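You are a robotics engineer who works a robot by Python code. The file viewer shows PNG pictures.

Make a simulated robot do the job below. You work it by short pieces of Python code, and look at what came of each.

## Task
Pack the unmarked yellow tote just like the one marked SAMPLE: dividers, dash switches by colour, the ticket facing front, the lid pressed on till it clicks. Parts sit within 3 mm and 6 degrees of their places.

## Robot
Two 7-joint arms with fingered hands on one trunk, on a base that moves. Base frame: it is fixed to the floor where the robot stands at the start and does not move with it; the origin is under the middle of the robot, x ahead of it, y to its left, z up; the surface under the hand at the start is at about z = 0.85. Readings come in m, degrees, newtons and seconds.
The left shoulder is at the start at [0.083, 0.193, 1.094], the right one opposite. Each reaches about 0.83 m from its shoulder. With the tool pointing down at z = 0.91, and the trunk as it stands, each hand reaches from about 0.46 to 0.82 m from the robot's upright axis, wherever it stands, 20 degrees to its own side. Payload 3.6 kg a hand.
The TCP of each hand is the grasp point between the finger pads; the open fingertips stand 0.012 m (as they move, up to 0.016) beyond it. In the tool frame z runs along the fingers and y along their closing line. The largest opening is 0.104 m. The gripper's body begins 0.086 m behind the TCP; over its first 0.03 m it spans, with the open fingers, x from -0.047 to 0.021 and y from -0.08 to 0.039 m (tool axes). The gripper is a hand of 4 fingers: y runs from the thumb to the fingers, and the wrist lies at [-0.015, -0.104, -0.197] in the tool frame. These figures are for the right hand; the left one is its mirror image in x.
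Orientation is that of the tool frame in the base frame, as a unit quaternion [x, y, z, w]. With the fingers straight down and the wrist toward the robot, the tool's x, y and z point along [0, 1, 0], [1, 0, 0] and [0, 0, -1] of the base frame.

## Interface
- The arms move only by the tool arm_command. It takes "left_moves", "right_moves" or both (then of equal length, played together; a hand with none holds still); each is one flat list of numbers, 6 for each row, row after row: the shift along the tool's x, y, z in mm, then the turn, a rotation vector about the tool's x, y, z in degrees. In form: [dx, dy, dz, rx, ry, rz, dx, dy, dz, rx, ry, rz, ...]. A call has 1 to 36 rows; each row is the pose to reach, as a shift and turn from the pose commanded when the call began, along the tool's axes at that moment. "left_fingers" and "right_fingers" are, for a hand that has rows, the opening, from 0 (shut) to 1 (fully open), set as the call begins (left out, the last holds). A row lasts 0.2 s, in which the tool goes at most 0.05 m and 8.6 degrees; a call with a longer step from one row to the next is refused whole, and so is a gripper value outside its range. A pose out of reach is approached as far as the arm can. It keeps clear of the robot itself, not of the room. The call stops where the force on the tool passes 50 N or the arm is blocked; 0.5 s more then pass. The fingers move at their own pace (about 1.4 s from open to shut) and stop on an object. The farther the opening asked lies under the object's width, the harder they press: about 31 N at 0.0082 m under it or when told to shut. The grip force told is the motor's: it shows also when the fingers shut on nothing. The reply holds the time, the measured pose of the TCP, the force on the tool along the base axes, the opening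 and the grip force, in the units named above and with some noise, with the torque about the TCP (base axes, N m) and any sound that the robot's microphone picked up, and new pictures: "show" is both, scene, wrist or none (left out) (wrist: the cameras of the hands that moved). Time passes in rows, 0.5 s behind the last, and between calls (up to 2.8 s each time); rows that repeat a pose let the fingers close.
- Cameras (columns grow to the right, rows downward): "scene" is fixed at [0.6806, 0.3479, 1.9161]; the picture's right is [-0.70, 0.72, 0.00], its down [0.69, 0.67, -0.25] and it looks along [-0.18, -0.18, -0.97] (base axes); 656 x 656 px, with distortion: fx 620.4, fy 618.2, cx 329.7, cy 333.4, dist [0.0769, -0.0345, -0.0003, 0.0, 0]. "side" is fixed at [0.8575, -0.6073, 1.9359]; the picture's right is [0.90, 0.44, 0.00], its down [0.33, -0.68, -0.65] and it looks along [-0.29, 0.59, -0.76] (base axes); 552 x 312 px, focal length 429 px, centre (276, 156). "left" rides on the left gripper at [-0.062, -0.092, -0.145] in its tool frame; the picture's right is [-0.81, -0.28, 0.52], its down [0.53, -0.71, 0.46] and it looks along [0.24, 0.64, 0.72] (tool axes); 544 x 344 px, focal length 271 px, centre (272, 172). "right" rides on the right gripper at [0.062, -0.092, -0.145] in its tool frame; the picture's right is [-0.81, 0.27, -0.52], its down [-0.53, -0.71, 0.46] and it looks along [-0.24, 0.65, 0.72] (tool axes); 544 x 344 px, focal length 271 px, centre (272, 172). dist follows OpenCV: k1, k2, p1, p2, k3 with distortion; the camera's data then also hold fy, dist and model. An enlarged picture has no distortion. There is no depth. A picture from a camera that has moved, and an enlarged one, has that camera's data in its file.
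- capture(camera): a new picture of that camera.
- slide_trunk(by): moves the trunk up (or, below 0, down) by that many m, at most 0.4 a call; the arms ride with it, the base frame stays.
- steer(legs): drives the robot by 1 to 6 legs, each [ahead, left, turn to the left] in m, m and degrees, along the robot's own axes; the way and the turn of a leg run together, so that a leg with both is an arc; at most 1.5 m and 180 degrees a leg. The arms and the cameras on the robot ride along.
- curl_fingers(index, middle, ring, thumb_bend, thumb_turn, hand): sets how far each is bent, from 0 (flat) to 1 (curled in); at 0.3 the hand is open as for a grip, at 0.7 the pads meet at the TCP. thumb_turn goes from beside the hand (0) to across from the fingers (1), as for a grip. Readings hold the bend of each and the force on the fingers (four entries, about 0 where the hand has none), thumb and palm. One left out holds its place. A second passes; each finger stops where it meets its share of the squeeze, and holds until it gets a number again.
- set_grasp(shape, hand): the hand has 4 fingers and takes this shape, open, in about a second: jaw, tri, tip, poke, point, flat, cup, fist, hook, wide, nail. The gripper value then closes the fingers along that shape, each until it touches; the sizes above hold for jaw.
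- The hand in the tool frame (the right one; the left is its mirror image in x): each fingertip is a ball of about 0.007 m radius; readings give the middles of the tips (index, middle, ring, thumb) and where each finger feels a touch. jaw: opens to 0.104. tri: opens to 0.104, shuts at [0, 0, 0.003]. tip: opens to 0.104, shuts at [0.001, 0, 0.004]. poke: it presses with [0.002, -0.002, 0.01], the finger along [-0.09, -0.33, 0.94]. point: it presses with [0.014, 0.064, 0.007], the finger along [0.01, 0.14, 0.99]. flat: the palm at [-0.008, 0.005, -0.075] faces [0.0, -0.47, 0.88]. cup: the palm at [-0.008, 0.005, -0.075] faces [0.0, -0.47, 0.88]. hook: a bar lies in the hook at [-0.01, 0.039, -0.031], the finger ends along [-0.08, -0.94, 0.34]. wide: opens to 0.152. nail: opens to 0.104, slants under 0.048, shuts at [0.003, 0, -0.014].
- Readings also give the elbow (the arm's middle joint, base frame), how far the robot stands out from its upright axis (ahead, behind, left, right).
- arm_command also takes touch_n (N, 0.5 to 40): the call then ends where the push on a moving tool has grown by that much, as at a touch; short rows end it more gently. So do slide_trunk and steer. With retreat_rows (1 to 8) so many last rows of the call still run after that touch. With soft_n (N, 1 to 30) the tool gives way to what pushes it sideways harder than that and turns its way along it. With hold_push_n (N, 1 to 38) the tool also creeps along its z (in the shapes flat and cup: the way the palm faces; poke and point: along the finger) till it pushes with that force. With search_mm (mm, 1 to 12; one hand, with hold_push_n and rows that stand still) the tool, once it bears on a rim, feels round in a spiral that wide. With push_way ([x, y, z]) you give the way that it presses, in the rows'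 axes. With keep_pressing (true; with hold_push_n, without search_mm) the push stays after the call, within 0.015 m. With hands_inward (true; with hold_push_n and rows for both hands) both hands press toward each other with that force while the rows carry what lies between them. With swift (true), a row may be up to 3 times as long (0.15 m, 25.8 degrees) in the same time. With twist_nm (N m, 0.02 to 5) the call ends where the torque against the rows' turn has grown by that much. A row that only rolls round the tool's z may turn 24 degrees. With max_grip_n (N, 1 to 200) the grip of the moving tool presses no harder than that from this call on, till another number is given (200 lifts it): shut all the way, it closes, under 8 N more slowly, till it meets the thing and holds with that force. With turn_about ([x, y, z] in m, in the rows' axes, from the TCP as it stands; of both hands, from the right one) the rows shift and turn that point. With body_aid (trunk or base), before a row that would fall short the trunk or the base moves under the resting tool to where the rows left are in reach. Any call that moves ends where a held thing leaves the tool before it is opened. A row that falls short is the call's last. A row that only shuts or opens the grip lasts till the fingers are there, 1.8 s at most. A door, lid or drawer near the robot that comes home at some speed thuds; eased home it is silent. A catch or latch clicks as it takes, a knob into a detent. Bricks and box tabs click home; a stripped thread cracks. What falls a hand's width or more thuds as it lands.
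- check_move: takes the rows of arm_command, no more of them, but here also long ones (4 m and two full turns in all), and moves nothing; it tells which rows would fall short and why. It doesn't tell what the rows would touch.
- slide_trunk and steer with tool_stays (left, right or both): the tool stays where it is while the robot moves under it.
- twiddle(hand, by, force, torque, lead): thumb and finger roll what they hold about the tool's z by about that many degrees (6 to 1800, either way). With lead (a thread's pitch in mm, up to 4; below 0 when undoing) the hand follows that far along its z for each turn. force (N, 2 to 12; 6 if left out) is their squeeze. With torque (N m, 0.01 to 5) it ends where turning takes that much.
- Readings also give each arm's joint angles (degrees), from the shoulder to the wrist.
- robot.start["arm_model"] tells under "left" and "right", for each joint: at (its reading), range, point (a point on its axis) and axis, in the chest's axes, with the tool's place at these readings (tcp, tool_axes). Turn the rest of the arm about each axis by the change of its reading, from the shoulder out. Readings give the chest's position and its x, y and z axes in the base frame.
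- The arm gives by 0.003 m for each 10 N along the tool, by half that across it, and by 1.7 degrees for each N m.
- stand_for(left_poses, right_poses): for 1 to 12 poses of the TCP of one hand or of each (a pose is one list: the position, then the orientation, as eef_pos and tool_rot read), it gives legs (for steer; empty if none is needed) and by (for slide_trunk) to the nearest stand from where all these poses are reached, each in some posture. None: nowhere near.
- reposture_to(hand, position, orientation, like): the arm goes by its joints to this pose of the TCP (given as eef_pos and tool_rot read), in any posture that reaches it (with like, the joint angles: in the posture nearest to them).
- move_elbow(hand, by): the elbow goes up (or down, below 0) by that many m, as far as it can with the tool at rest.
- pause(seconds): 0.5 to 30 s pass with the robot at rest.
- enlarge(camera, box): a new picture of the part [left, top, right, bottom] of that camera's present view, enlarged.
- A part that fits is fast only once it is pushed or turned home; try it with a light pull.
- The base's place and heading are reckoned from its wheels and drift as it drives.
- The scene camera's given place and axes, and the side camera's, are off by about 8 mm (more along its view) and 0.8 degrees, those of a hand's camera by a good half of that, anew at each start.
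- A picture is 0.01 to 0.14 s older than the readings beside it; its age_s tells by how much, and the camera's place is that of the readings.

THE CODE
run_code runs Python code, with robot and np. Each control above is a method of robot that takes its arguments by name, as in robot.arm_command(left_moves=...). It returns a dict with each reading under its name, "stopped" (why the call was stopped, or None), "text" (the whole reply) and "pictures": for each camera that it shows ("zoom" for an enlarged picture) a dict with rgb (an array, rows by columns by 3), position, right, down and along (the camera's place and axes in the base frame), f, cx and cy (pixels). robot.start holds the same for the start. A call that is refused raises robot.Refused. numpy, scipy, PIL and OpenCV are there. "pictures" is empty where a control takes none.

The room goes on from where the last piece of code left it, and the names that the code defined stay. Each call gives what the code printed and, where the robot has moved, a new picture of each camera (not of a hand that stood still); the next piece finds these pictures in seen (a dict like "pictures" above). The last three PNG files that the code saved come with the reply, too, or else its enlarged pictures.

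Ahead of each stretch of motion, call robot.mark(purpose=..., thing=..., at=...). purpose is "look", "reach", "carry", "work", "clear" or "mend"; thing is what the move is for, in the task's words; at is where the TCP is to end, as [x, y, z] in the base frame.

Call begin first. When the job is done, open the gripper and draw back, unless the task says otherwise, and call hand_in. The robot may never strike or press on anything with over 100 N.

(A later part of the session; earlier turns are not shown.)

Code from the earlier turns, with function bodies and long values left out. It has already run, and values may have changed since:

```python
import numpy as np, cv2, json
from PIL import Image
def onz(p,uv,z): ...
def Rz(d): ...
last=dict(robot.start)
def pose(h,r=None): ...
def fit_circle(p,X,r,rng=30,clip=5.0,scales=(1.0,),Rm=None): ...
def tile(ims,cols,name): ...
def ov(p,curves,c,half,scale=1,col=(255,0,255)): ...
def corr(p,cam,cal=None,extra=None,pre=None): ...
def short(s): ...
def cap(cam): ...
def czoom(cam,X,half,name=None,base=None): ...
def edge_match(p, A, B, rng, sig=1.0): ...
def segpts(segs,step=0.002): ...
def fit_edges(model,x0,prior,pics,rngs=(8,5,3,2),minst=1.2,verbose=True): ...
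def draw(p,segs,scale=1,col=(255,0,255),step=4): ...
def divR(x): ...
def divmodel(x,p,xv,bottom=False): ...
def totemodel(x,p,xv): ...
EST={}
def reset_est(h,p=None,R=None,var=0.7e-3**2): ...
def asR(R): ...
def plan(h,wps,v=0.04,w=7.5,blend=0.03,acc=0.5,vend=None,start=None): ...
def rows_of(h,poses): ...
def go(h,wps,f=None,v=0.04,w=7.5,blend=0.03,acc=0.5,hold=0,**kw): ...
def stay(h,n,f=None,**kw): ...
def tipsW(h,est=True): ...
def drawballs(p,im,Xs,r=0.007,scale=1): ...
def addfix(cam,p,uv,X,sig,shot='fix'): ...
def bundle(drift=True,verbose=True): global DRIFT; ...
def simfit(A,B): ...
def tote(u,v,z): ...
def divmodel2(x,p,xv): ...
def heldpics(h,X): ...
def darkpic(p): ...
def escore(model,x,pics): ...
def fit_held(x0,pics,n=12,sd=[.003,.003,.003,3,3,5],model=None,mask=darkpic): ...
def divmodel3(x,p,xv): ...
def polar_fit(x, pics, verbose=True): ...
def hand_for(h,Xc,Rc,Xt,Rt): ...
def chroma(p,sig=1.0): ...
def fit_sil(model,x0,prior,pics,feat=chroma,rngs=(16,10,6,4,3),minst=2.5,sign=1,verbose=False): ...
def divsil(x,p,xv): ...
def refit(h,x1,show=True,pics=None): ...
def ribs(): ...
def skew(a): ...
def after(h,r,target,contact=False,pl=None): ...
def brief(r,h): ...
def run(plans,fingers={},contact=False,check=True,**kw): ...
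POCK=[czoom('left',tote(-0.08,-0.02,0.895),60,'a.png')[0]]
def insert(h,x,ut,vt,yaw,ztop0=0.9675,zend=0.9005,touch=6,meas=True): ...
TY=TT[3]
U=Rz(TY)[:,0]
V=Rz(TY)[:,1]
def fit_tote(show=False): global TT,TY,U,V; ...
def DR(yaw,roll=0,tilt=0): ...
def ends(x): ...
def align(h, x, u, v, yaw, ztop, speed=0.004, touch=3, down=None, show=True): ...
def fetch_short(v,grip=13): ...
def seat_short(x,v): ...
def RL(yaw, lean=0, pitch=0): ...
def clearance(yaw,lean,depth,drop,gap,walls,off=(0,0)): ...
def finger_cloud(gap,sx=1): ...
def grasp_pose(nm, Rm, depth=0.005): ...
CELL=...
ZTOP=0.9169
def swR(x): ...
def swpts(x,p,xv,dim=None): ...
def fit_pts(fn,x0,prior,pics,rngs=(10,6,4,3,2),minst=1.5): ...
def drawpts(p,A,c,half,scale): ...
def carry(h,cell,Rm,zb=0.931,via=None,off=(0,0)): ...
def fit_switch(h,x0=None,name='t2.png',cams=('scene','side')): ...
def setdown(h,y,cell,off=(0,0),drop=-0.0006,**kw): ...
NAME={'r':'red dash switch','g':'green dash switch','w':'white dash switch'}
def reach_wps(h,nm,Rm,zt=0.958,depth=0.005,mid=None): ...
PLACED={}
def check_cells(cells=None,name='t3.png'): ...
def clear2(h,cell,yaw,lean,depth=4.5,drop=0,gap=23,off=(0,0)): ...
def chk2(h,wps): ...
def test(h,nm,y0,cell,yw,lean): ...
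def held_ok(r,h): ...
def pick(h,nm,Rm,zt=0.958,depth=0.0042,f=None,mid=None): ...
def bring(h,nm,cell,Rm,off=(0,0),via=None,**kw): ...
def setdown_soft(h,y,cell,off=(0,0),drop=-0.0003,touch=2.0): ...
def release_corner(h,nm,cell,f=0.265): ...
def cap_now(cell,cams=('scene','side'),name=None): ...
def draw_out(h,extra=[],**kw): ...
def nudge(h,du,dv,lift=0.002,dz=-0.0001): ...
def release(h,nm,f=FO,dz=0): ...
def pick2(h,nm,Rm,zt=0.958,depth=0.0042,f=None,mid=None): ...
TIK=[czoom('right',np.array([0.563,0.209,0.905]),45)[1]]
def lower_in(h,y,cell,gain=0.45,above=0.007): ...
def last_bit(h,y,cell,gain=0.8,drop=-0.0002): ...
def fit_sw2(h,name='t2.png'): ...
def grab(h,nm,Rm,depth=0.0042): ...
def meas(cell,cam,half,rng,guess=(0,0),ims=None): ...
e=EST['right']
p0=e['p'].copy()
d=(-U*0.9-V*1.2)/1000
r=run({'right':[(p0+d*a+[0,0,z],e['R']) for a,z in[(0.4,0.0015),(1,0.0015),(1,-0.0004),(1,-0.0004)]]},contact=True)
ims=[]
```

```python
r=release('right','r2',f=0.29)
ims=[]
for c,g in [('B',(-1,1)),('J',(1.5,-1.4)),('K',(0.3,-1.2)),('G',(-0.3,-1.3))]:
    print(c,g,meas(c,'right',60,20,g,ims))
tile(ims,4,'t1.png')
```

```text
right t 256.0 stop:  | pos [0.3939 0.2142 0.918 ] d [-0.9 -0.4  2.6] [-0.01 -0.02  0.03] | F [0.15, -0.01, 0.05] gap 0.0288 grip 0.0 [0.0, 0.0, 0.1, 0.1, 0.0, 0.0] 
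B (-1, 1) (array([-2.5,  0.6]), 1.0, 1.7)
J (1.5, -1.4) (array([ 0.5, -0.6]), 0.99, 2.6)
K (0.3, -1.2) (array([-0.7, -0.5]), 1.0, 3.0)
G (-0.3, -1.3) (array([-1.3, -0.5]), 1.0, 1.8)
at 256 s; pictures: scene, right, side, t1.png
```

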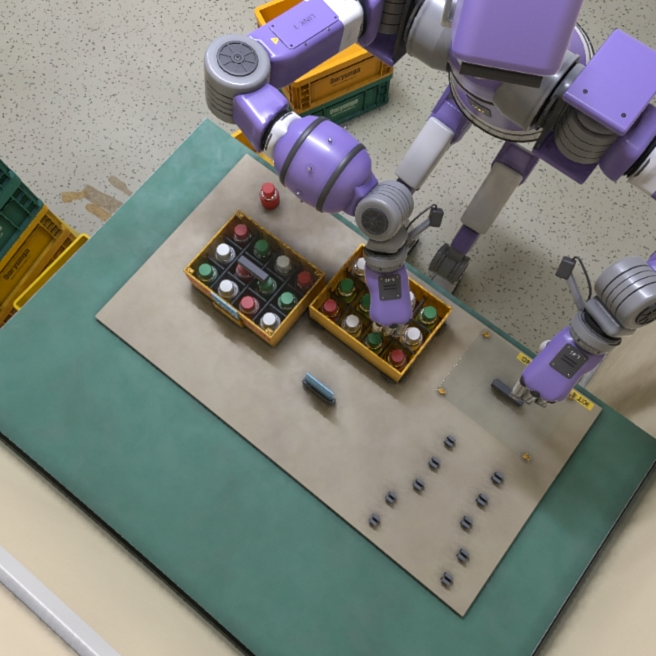

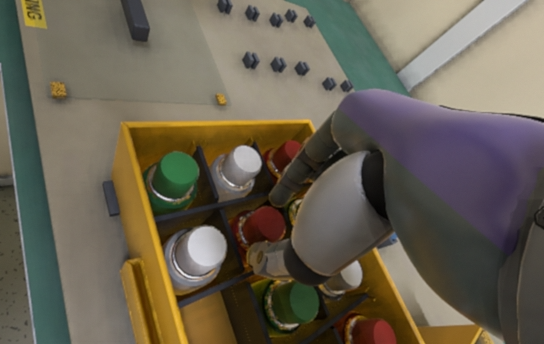

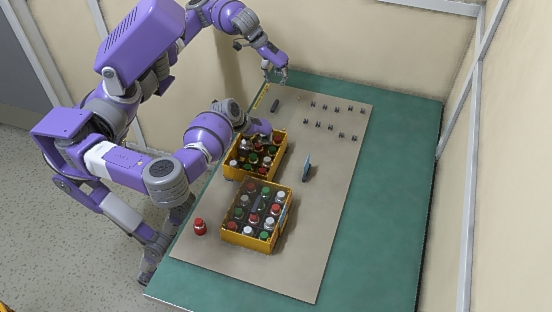

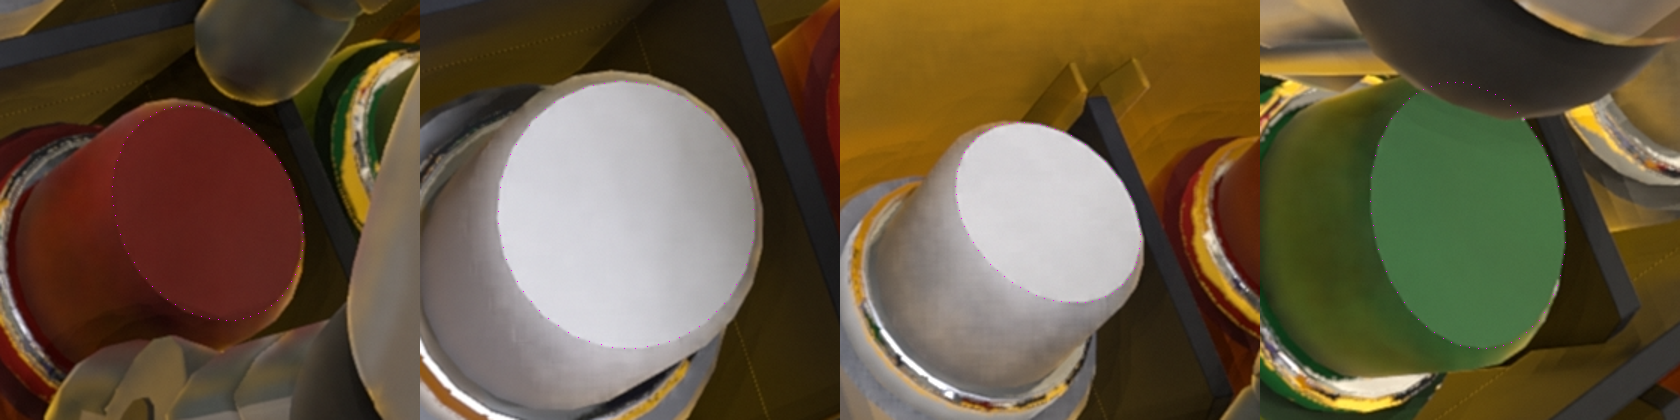

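```python
r=pick2('right','r1',RL(45))
check_cells(['B','J','K','H','G'],'t3.png')
def bring2(h,nm,cell,Rm,via=None):
    robot.mark(purpose='carry',thing=NAME[nm[0]],at=list(tote(*CELL[cell],0.915)))
    r=go(h,carry(h,cell,Rm,via=via),v=0.034,w=8,acc=0.3)
    assert held_ok(r,h),'grip'
    return fit_sw2(h)
y=bring2('right','r1','A',RL(73))
```

```text
right t 259.4 stop:  | pos [ 0.3736 -0.1105  0.911 ] d [-0.5  0.1 -0.3] [-0.05 -0.    0.17] | F [0.4, 0.0, 0.6] gap 0.0288 grip 0.2 [0.1, 0.1, 0.0, 0.0, 0.0, 0.0] 
right t 260.5 stop:  | pos [ 0.3737 -0.1104  0.9113] d [-0.4  0.2 -0. ] [-0.09 -0.11  0.17] | F [-0.21, -0.22, 0.29] gap 0.0173 grip 5.0 [4.2, 0.0, 0.0, 0.0, 4.4, 0.0] [[0.0001, 0.0106, 0.0043], None, None, [-0.0002, -0.0115, 0.003]]
B r2 | scene d(u,v)=(-1.3,-0.1) r1.00 sc3.1 | side d(u,v)=(-1.4,-0.1) r1.02 sc2.7
J w1 | scene d(u,v)=(1.5,-1.6) r1.03 sc3.3 | side d(u,v)=(1.6,-1.2) r1.02 sc3.4
K w2 | scene d(u,v)=(0.3,-1.4) r1.03 sc3.2 | side d(u,v)=(0.7,-1.0) r1.02 sc3.4
H g4 | scene d(u,v)=(-0.4,-0.6) r1.00 sc3.3 | side d(u,v)=(-0.5,-0.6) r1.02 sc2.7
G g2 | scene d(u,v)=(-0.2,-1.3) r1.00 sc3.2 | side d(u,v)=(-0.3,-1.4) r1.03 sc2.7
right t 263.7 stop:  | pos [0.3515 0.1607 0.9859] d [-0.4 -1.   1.1] [-0.06 -0.01  0.04] | F [-1.0, -0.5, -0.7] gap 0.0193 grip 6.2 [5.7, 0.0, 0.1, 0.0, 5.5, 0.0] [[0.0, 0.0111, 0.0046], None, None, [-0.002, -0.0121, 0.0027]]
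   458.0 [ 0.355   0.1618  0.9875 -1.1754  1.1122 -0.0012  0.0004 -0.0004] [96.0, 202.0, 160.0]
   458.0 [ 0.355   0.1618  0.9875 -1.1724  1.096  -0.0012  0.0004 -0.0004] [94.0, 202.0, 162.0]
   352.0 [ 0.3538  0.1629  0.9856 -0.0128  0.9868  0.0007 -0.0001  0.0002] [39.0, 204.0, 109.0]
top [-45.2 -24.6 987.5] bottom [-46.4 -25.5 933.5] tilt [-1.2  1.1]
at 264 s; pictures: scene, right, side, t3.png, t2.png
```

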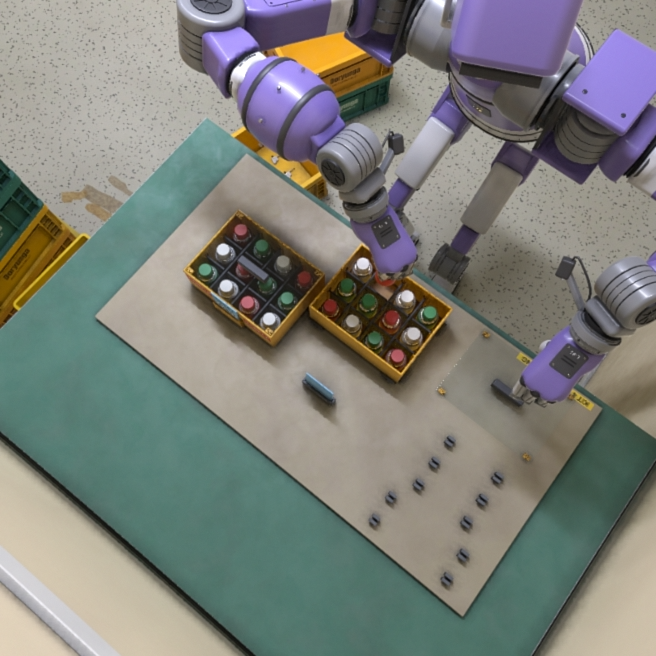

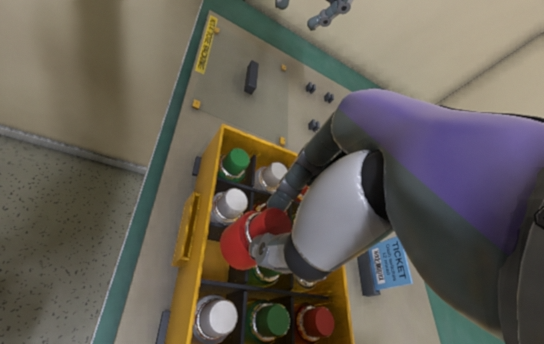

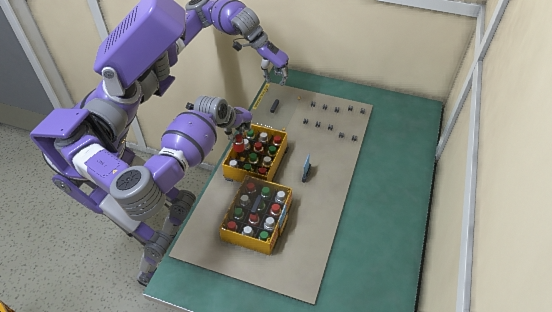

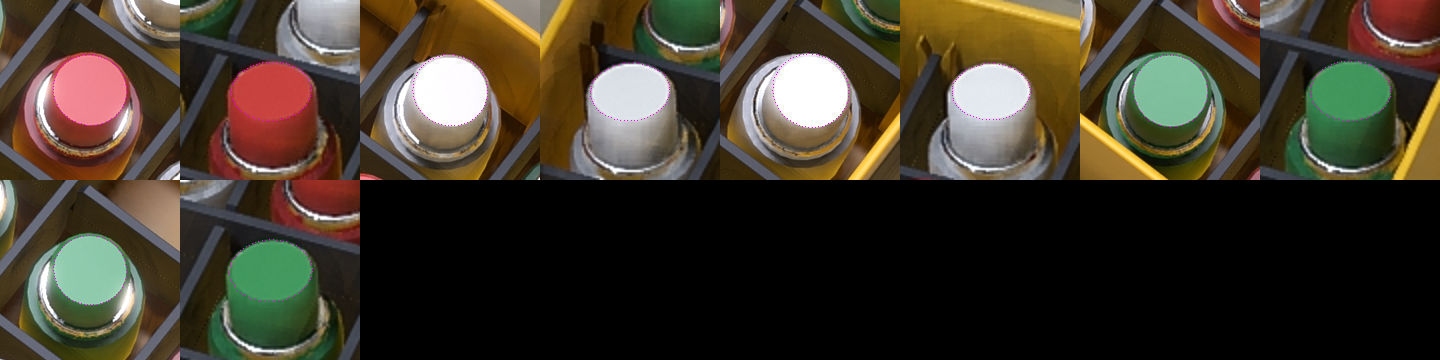

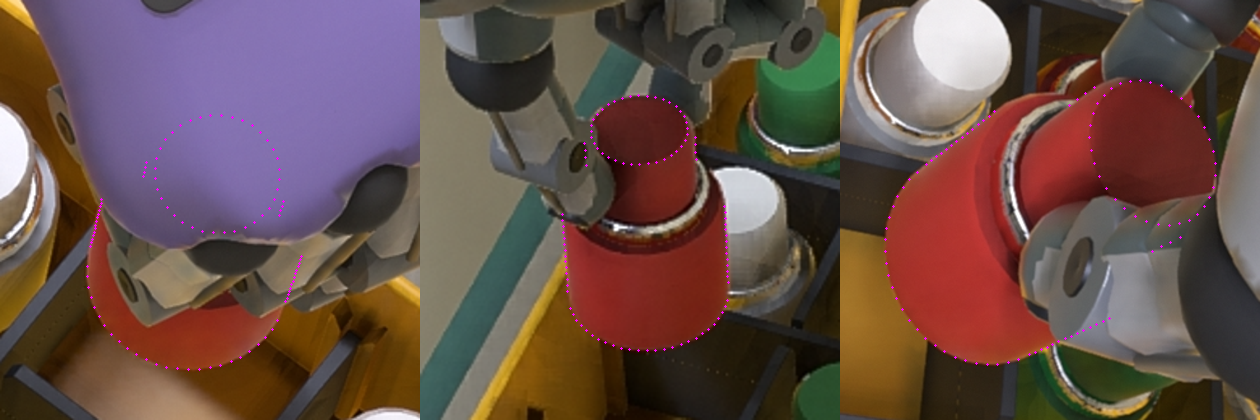

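```python
print(clear2('right','A',73,0,gap=29,off=(-2.5,0)))
TIK.append(czoom('right',np.array([0.563,0.209,0.900]),45)[1])
e=EST['right']; d=-U*0.0019+V*0.0006; d[2]=ZTOP+0.008-y[2]+0.0005
prof=[0.04,0.14,0.32,0.55,0.76,0.9,0.97,1]
r=run({'right':[(e['p']+np.r_[d[:2]*min(1,(k+1)/2),d[2]*a],e['R']) for k,a in enumerate(prof)]})
pm,Rm_=pose('right',last); x0=np.r_[pm+Rm_@np.array([-0.0028,0.0005,0.0033])+[0,0,0.0045],-1,1]
y=fit_switch('right',x0=x0)
```

```text
([np.float64(2.7), np.float64(32.1)], np.float64(3.3))
right t 265.5 stop:  | pos [0.3486 0.1646 0.9232] d [-0.9  1.8  0.3] [-0.06 -0.01  0.03] | F [-0.2, -0.3, -0.6] gap 0.019 grip 5.7 [5.5, 0.1, 0.0, 0.0, 5.5, 0.0] [[-0.0012, 0.011, 0.004], None, None, [-0.0014, -0.0117, 0.0035]]
   255.0 [ 0.3519  0.1639  0.923  -2.1391  1.533  -0.0007  0.0002 -0.0002] [70.0, 108.0, 77.0]
   252.0 [ 0.352   0.1644  0.9228 -2.8874  0.8348 -0.0006 -0.0001 -0.0003] [67.0, 122.0, 63.0]
   246.0 [ 0.3515  0.1646  0.9222  2.2091  2.0913  0.0001 -0.0002 -0.0003] [53.0, 124.0, 69.0]
top [-47.9 -22.1 923. ] bottom [-49.6 -23.9 869.1] tilt [-2.1  1.5]
at 266 s; pictures: scene, right, side, t2.png
```

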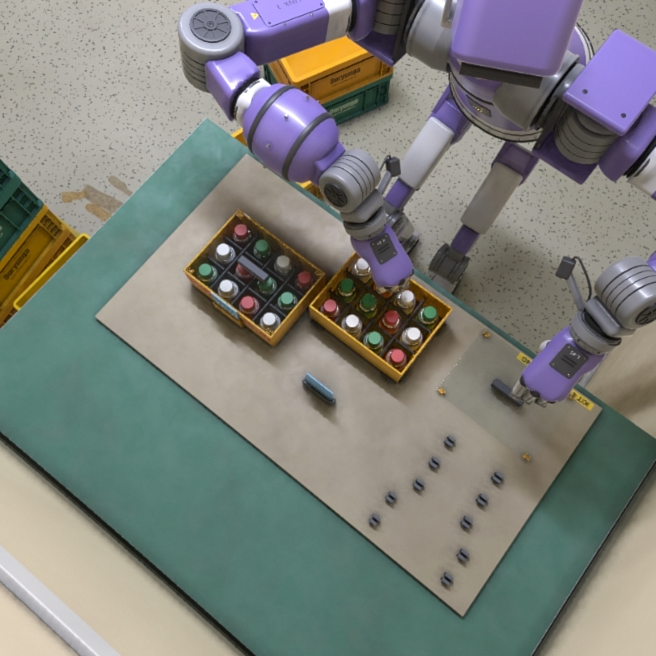

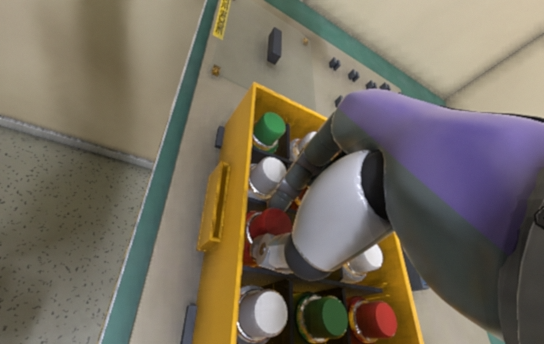

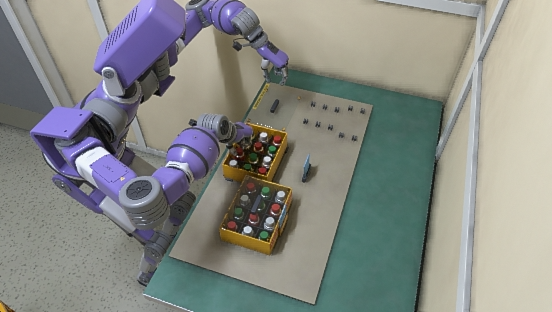

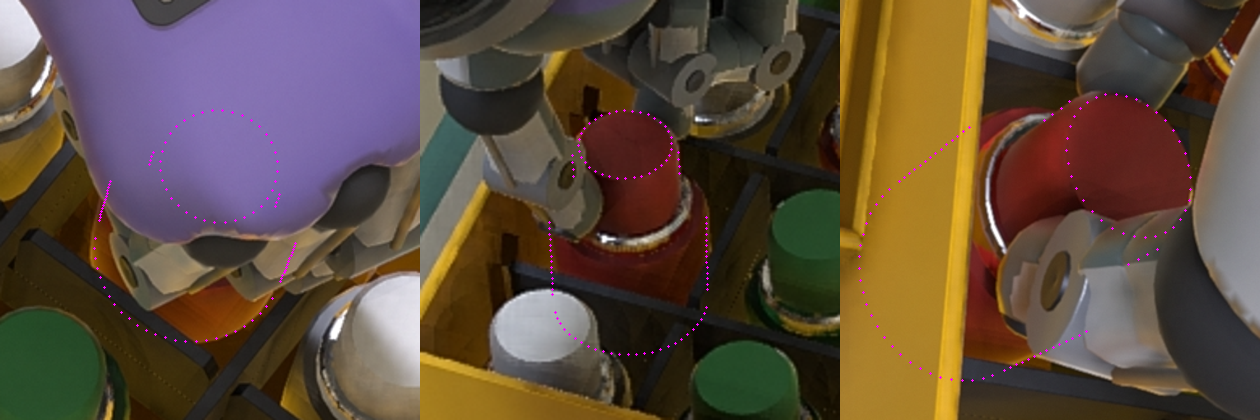

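```python
POCK.append(czoom('right',tote(-0.079,0.0,0.892),55)[1]); RV7=corr(cap('right'),'right')
e=EST['right']; d=U*0.0004-V*0.0008; d[2]=ZTOP-0.0004-y[2]
r=run({'right':[(e['p']+np.r_[d[:2]*min(1,(k+1)/2),d[2]*a],e['R']) for k,a in enumerate([0.3,0.6,0.85,1,1])]},contact=True)
ims=[]
for c,g in [('A',(0,0.5)),('J',(1.5,-1.4)),('I',(0.7,-1.3)),('F',(0.2,-0.55))]:
    print(c,g,meas(c,'right',60,24,g,ims))
print('A side',meas('A','side',46,6,(0,0.5),ims))
tile(ims,3,'t1.png')
```

```text
right t 266.6 stop:  | pos [0.3518 0.1619 0.9167] d [ 1.8 -0.1  0.4] [-0.06 -0.01  0.03] | F [0.8, -1.0, -0.3] gap 0.019 grip 6.2 [5.6, 0.0, 0.1, 0.1, 5.5, 0.0] [[-0.001, 0.0121, 0.004], None, None, [-0.0018, -0.0119, 0.003]]
A (0, 0.5) (array([-0.3, -0.5]), 0.99, 1.1)
J (1.5, -1.4) (array([-1.4, -1.8]), 1.0, 2.7)
I (0.7, -1.3) (array([-2.1, -1.3]), 1.01, 2.7)
F (0.2, -0.55) (array([-3. , -0.4]), 1.01, 2.3)
A side (array([1.5, 0.4]), 0.97, 1.3)
at 267 s; pictures: scene, right, side, t1.png
```

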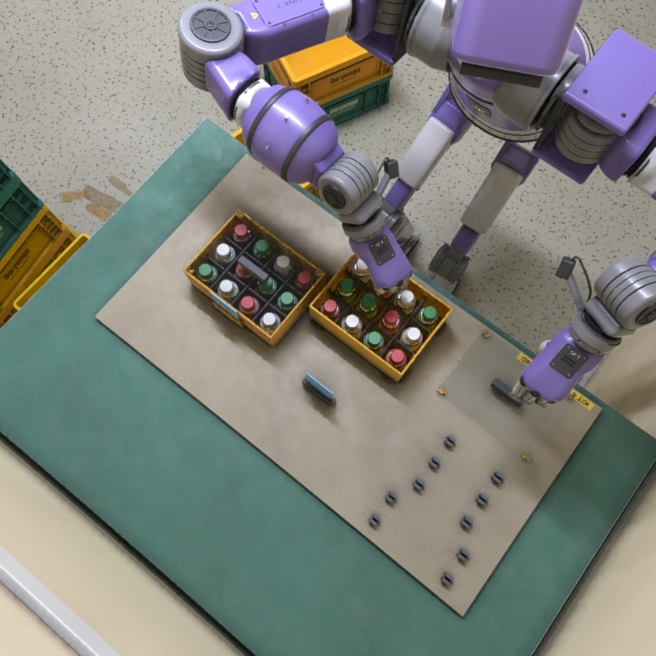

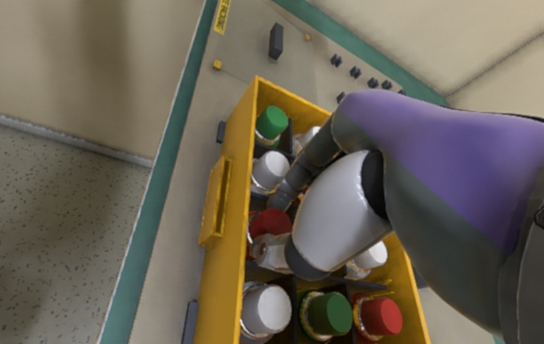

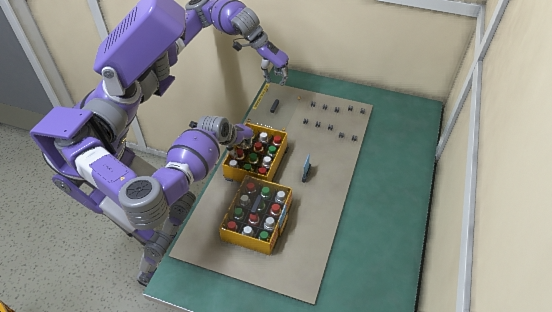

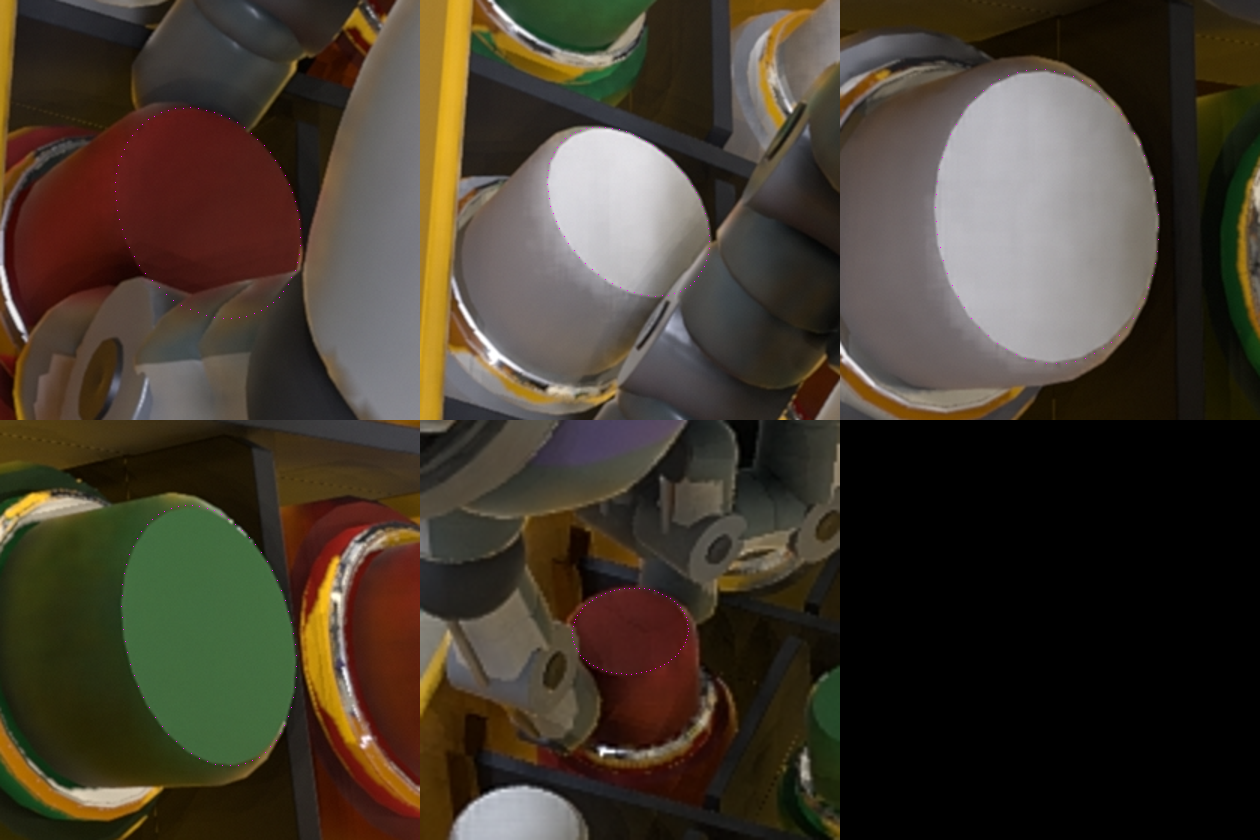

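```python
e=EST['right']; d=-U*0.0005+V*0.0006; d[2]=-0.0008
r=run({'right':[(e['p']+np.r_[d[:2],d[2]*a],e['R']) for a in (0.3,1)]},contact=True)
ims=[]
for c,g in [('A',(0,0.5)),('J',(1.5,-1.4)),('I',(0.7,-1.3))]:
    print(c,g,meas(c,'right',60,24,g,ims))
print('A side',meas('A','side',46,6,(0,0.5),ims))
tile(ims,4,'t1.png')
```

```text
right t 267.2 stop:  | pos [0.3493 0.162  0.9164] d [-0.1 -0.6  0.9] [ 0.04 -0.14  0.03] | F [0.9, 0.3, -0.7] gap 0.019 grip 5.7 [5.6, 0.1, 0.1, 0.0, 5.6, 0.0] [[-0.0009, 0.0111, 0.0036], None, None, [-0.0007, -0.0127, 0.0028]]
A (0, 0.5) (array([-0.8,  1.9]), 0.98, 1.2)
J (1.5, -1.4) (array([-1.4, -0.1]), 1.0, 2.4)
I (0.7, -1.3) (array([-1.8, -0. ]), 1.0, 2.7)
A side (array([0.7, 1.1]), 0.97, 1.4)
at 267 s; pictures: scene, side, t1.png
```

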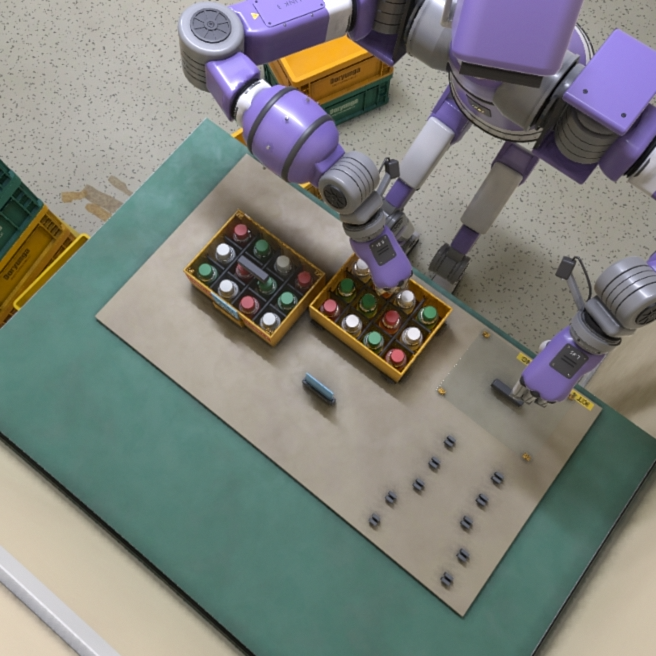

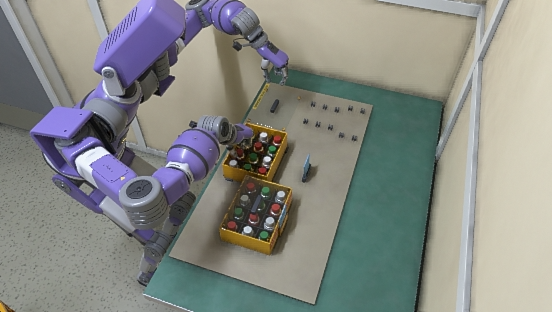

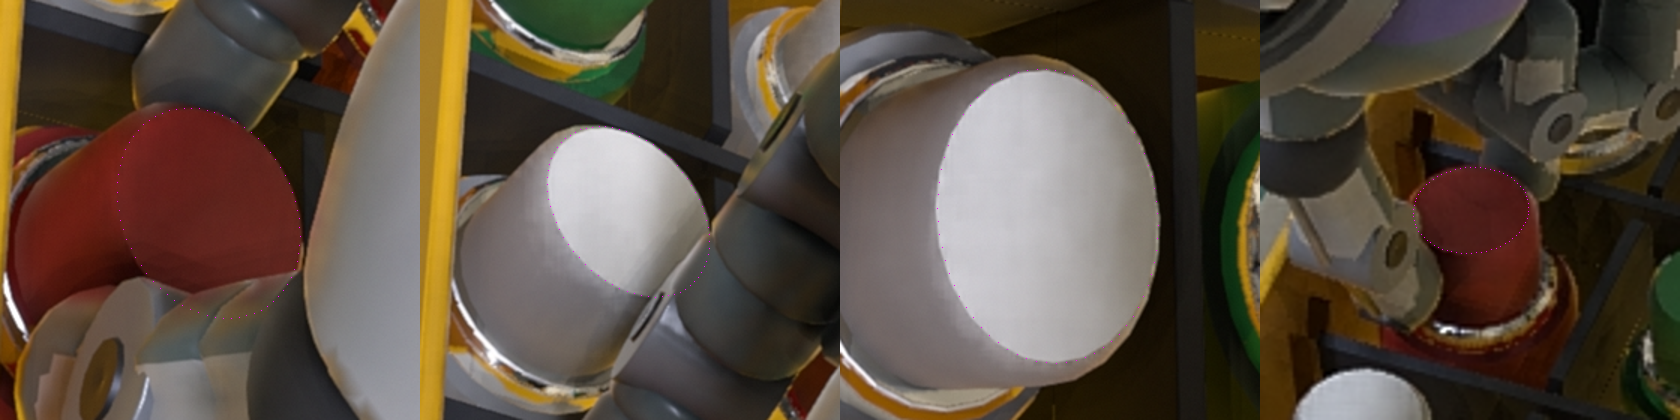

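```python
r=release('right','r1',f=0.274); PLACED['A']='r1'
ims=[]
for c,g in [('A',(-1,1)),('J',(0,0)),('I',(-1,0))]:
    print(c,g,meas(c,'right',60,24,g,ims))
print('A side',meas('A','side',46,6,(0,0.5),ims))
tile(ims,4,'t1.png')
```

```text
right t 268.7 stop:  | pos [0.3492 0.1622 0.9166] d [-0.2 -0.4  1.1] [ 0.04 -0.14  0.03] | F [-0.03, 0.13, -0.28] gap 0.0277 grip 0.0 [0.0, 0.1, 0.0, 0.0, 0.1, 0.0] 
A (-1, 1) (array([-1.4,  0.8]), 1.0, 1.6)
J (0, 0) (array([-1.3, -0.2]), 1.0, 2.1)
I (-1, 0) (array([-1.7, -0.1]), 1.01, 2.8)
A side (array([ 1.1, -0.1]), 0.97, 1.5)
at 269 s; pictures: scene, right, side, t1.png
```

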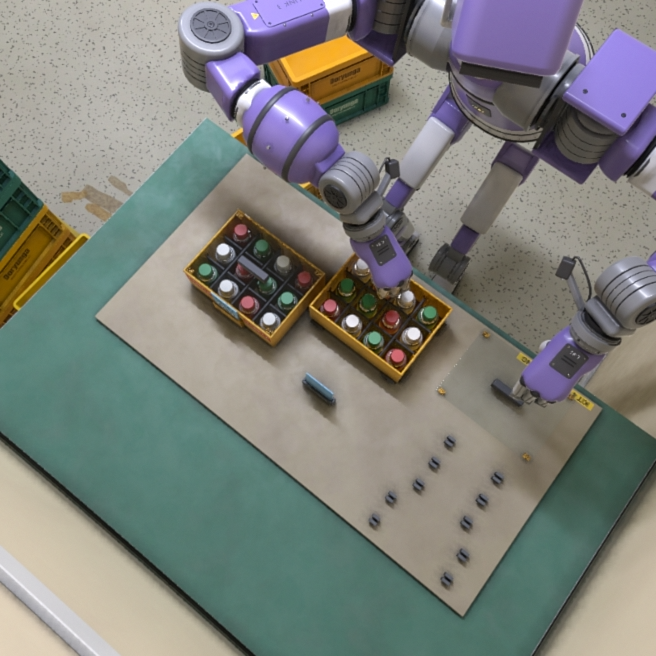

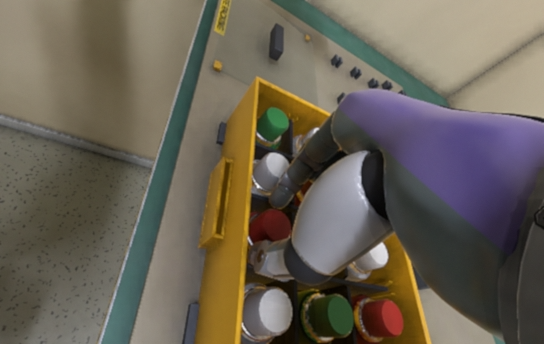

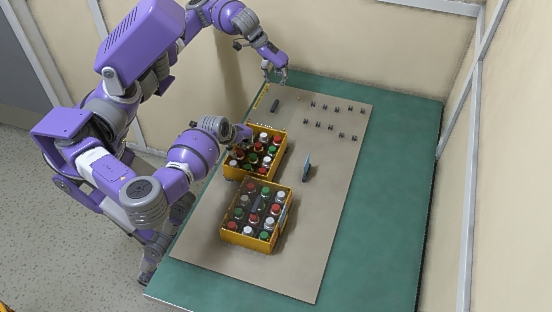

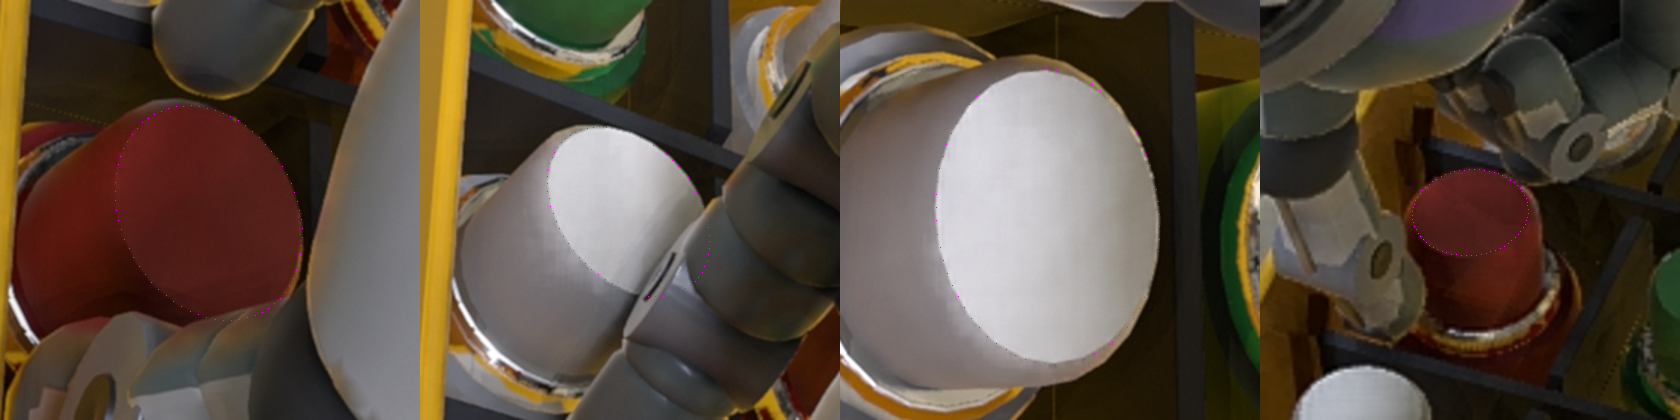

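```python
XT=np.array([0.563,0.209,0.905])
TKS=[czoom('scene',XT,30)[1],czoom('side',XT,24)[1]]
XS=np.array([0.583,0.003,0.915])
SKS=[czoom('scene',XS,34)[1],czoom('side',XS,30)[1]]
def im(p,s=1): 
    i=Image.fromarray(p['rgb']); return i.resize((int(i.size[0]*s),int(i.size[1]*s)),Image.LANCZOS)
tile([im(p) for p in TKS+SKS],2,'t1.png')
tile([im(p) for p in TIK],2,'t2.png')
tile([im(p) for p in POCK[1:]],3,'t3.png')
print(len(TIK),len(POCK),[p['rgb'].shape for p in TKS], POCK[0].keys() if isinstance(POCK[0],dict) else type(POCK[0]))
```

```text
4 8 [(656, 656, 3), (312, 552, 3)] dict_keys(['position', 'right', 'down', 'along', 'f', 'cx', 'cy', 'age_s', 'rgb'])
at 269 s; pictures: t1.png, t2.png, t3.png
```

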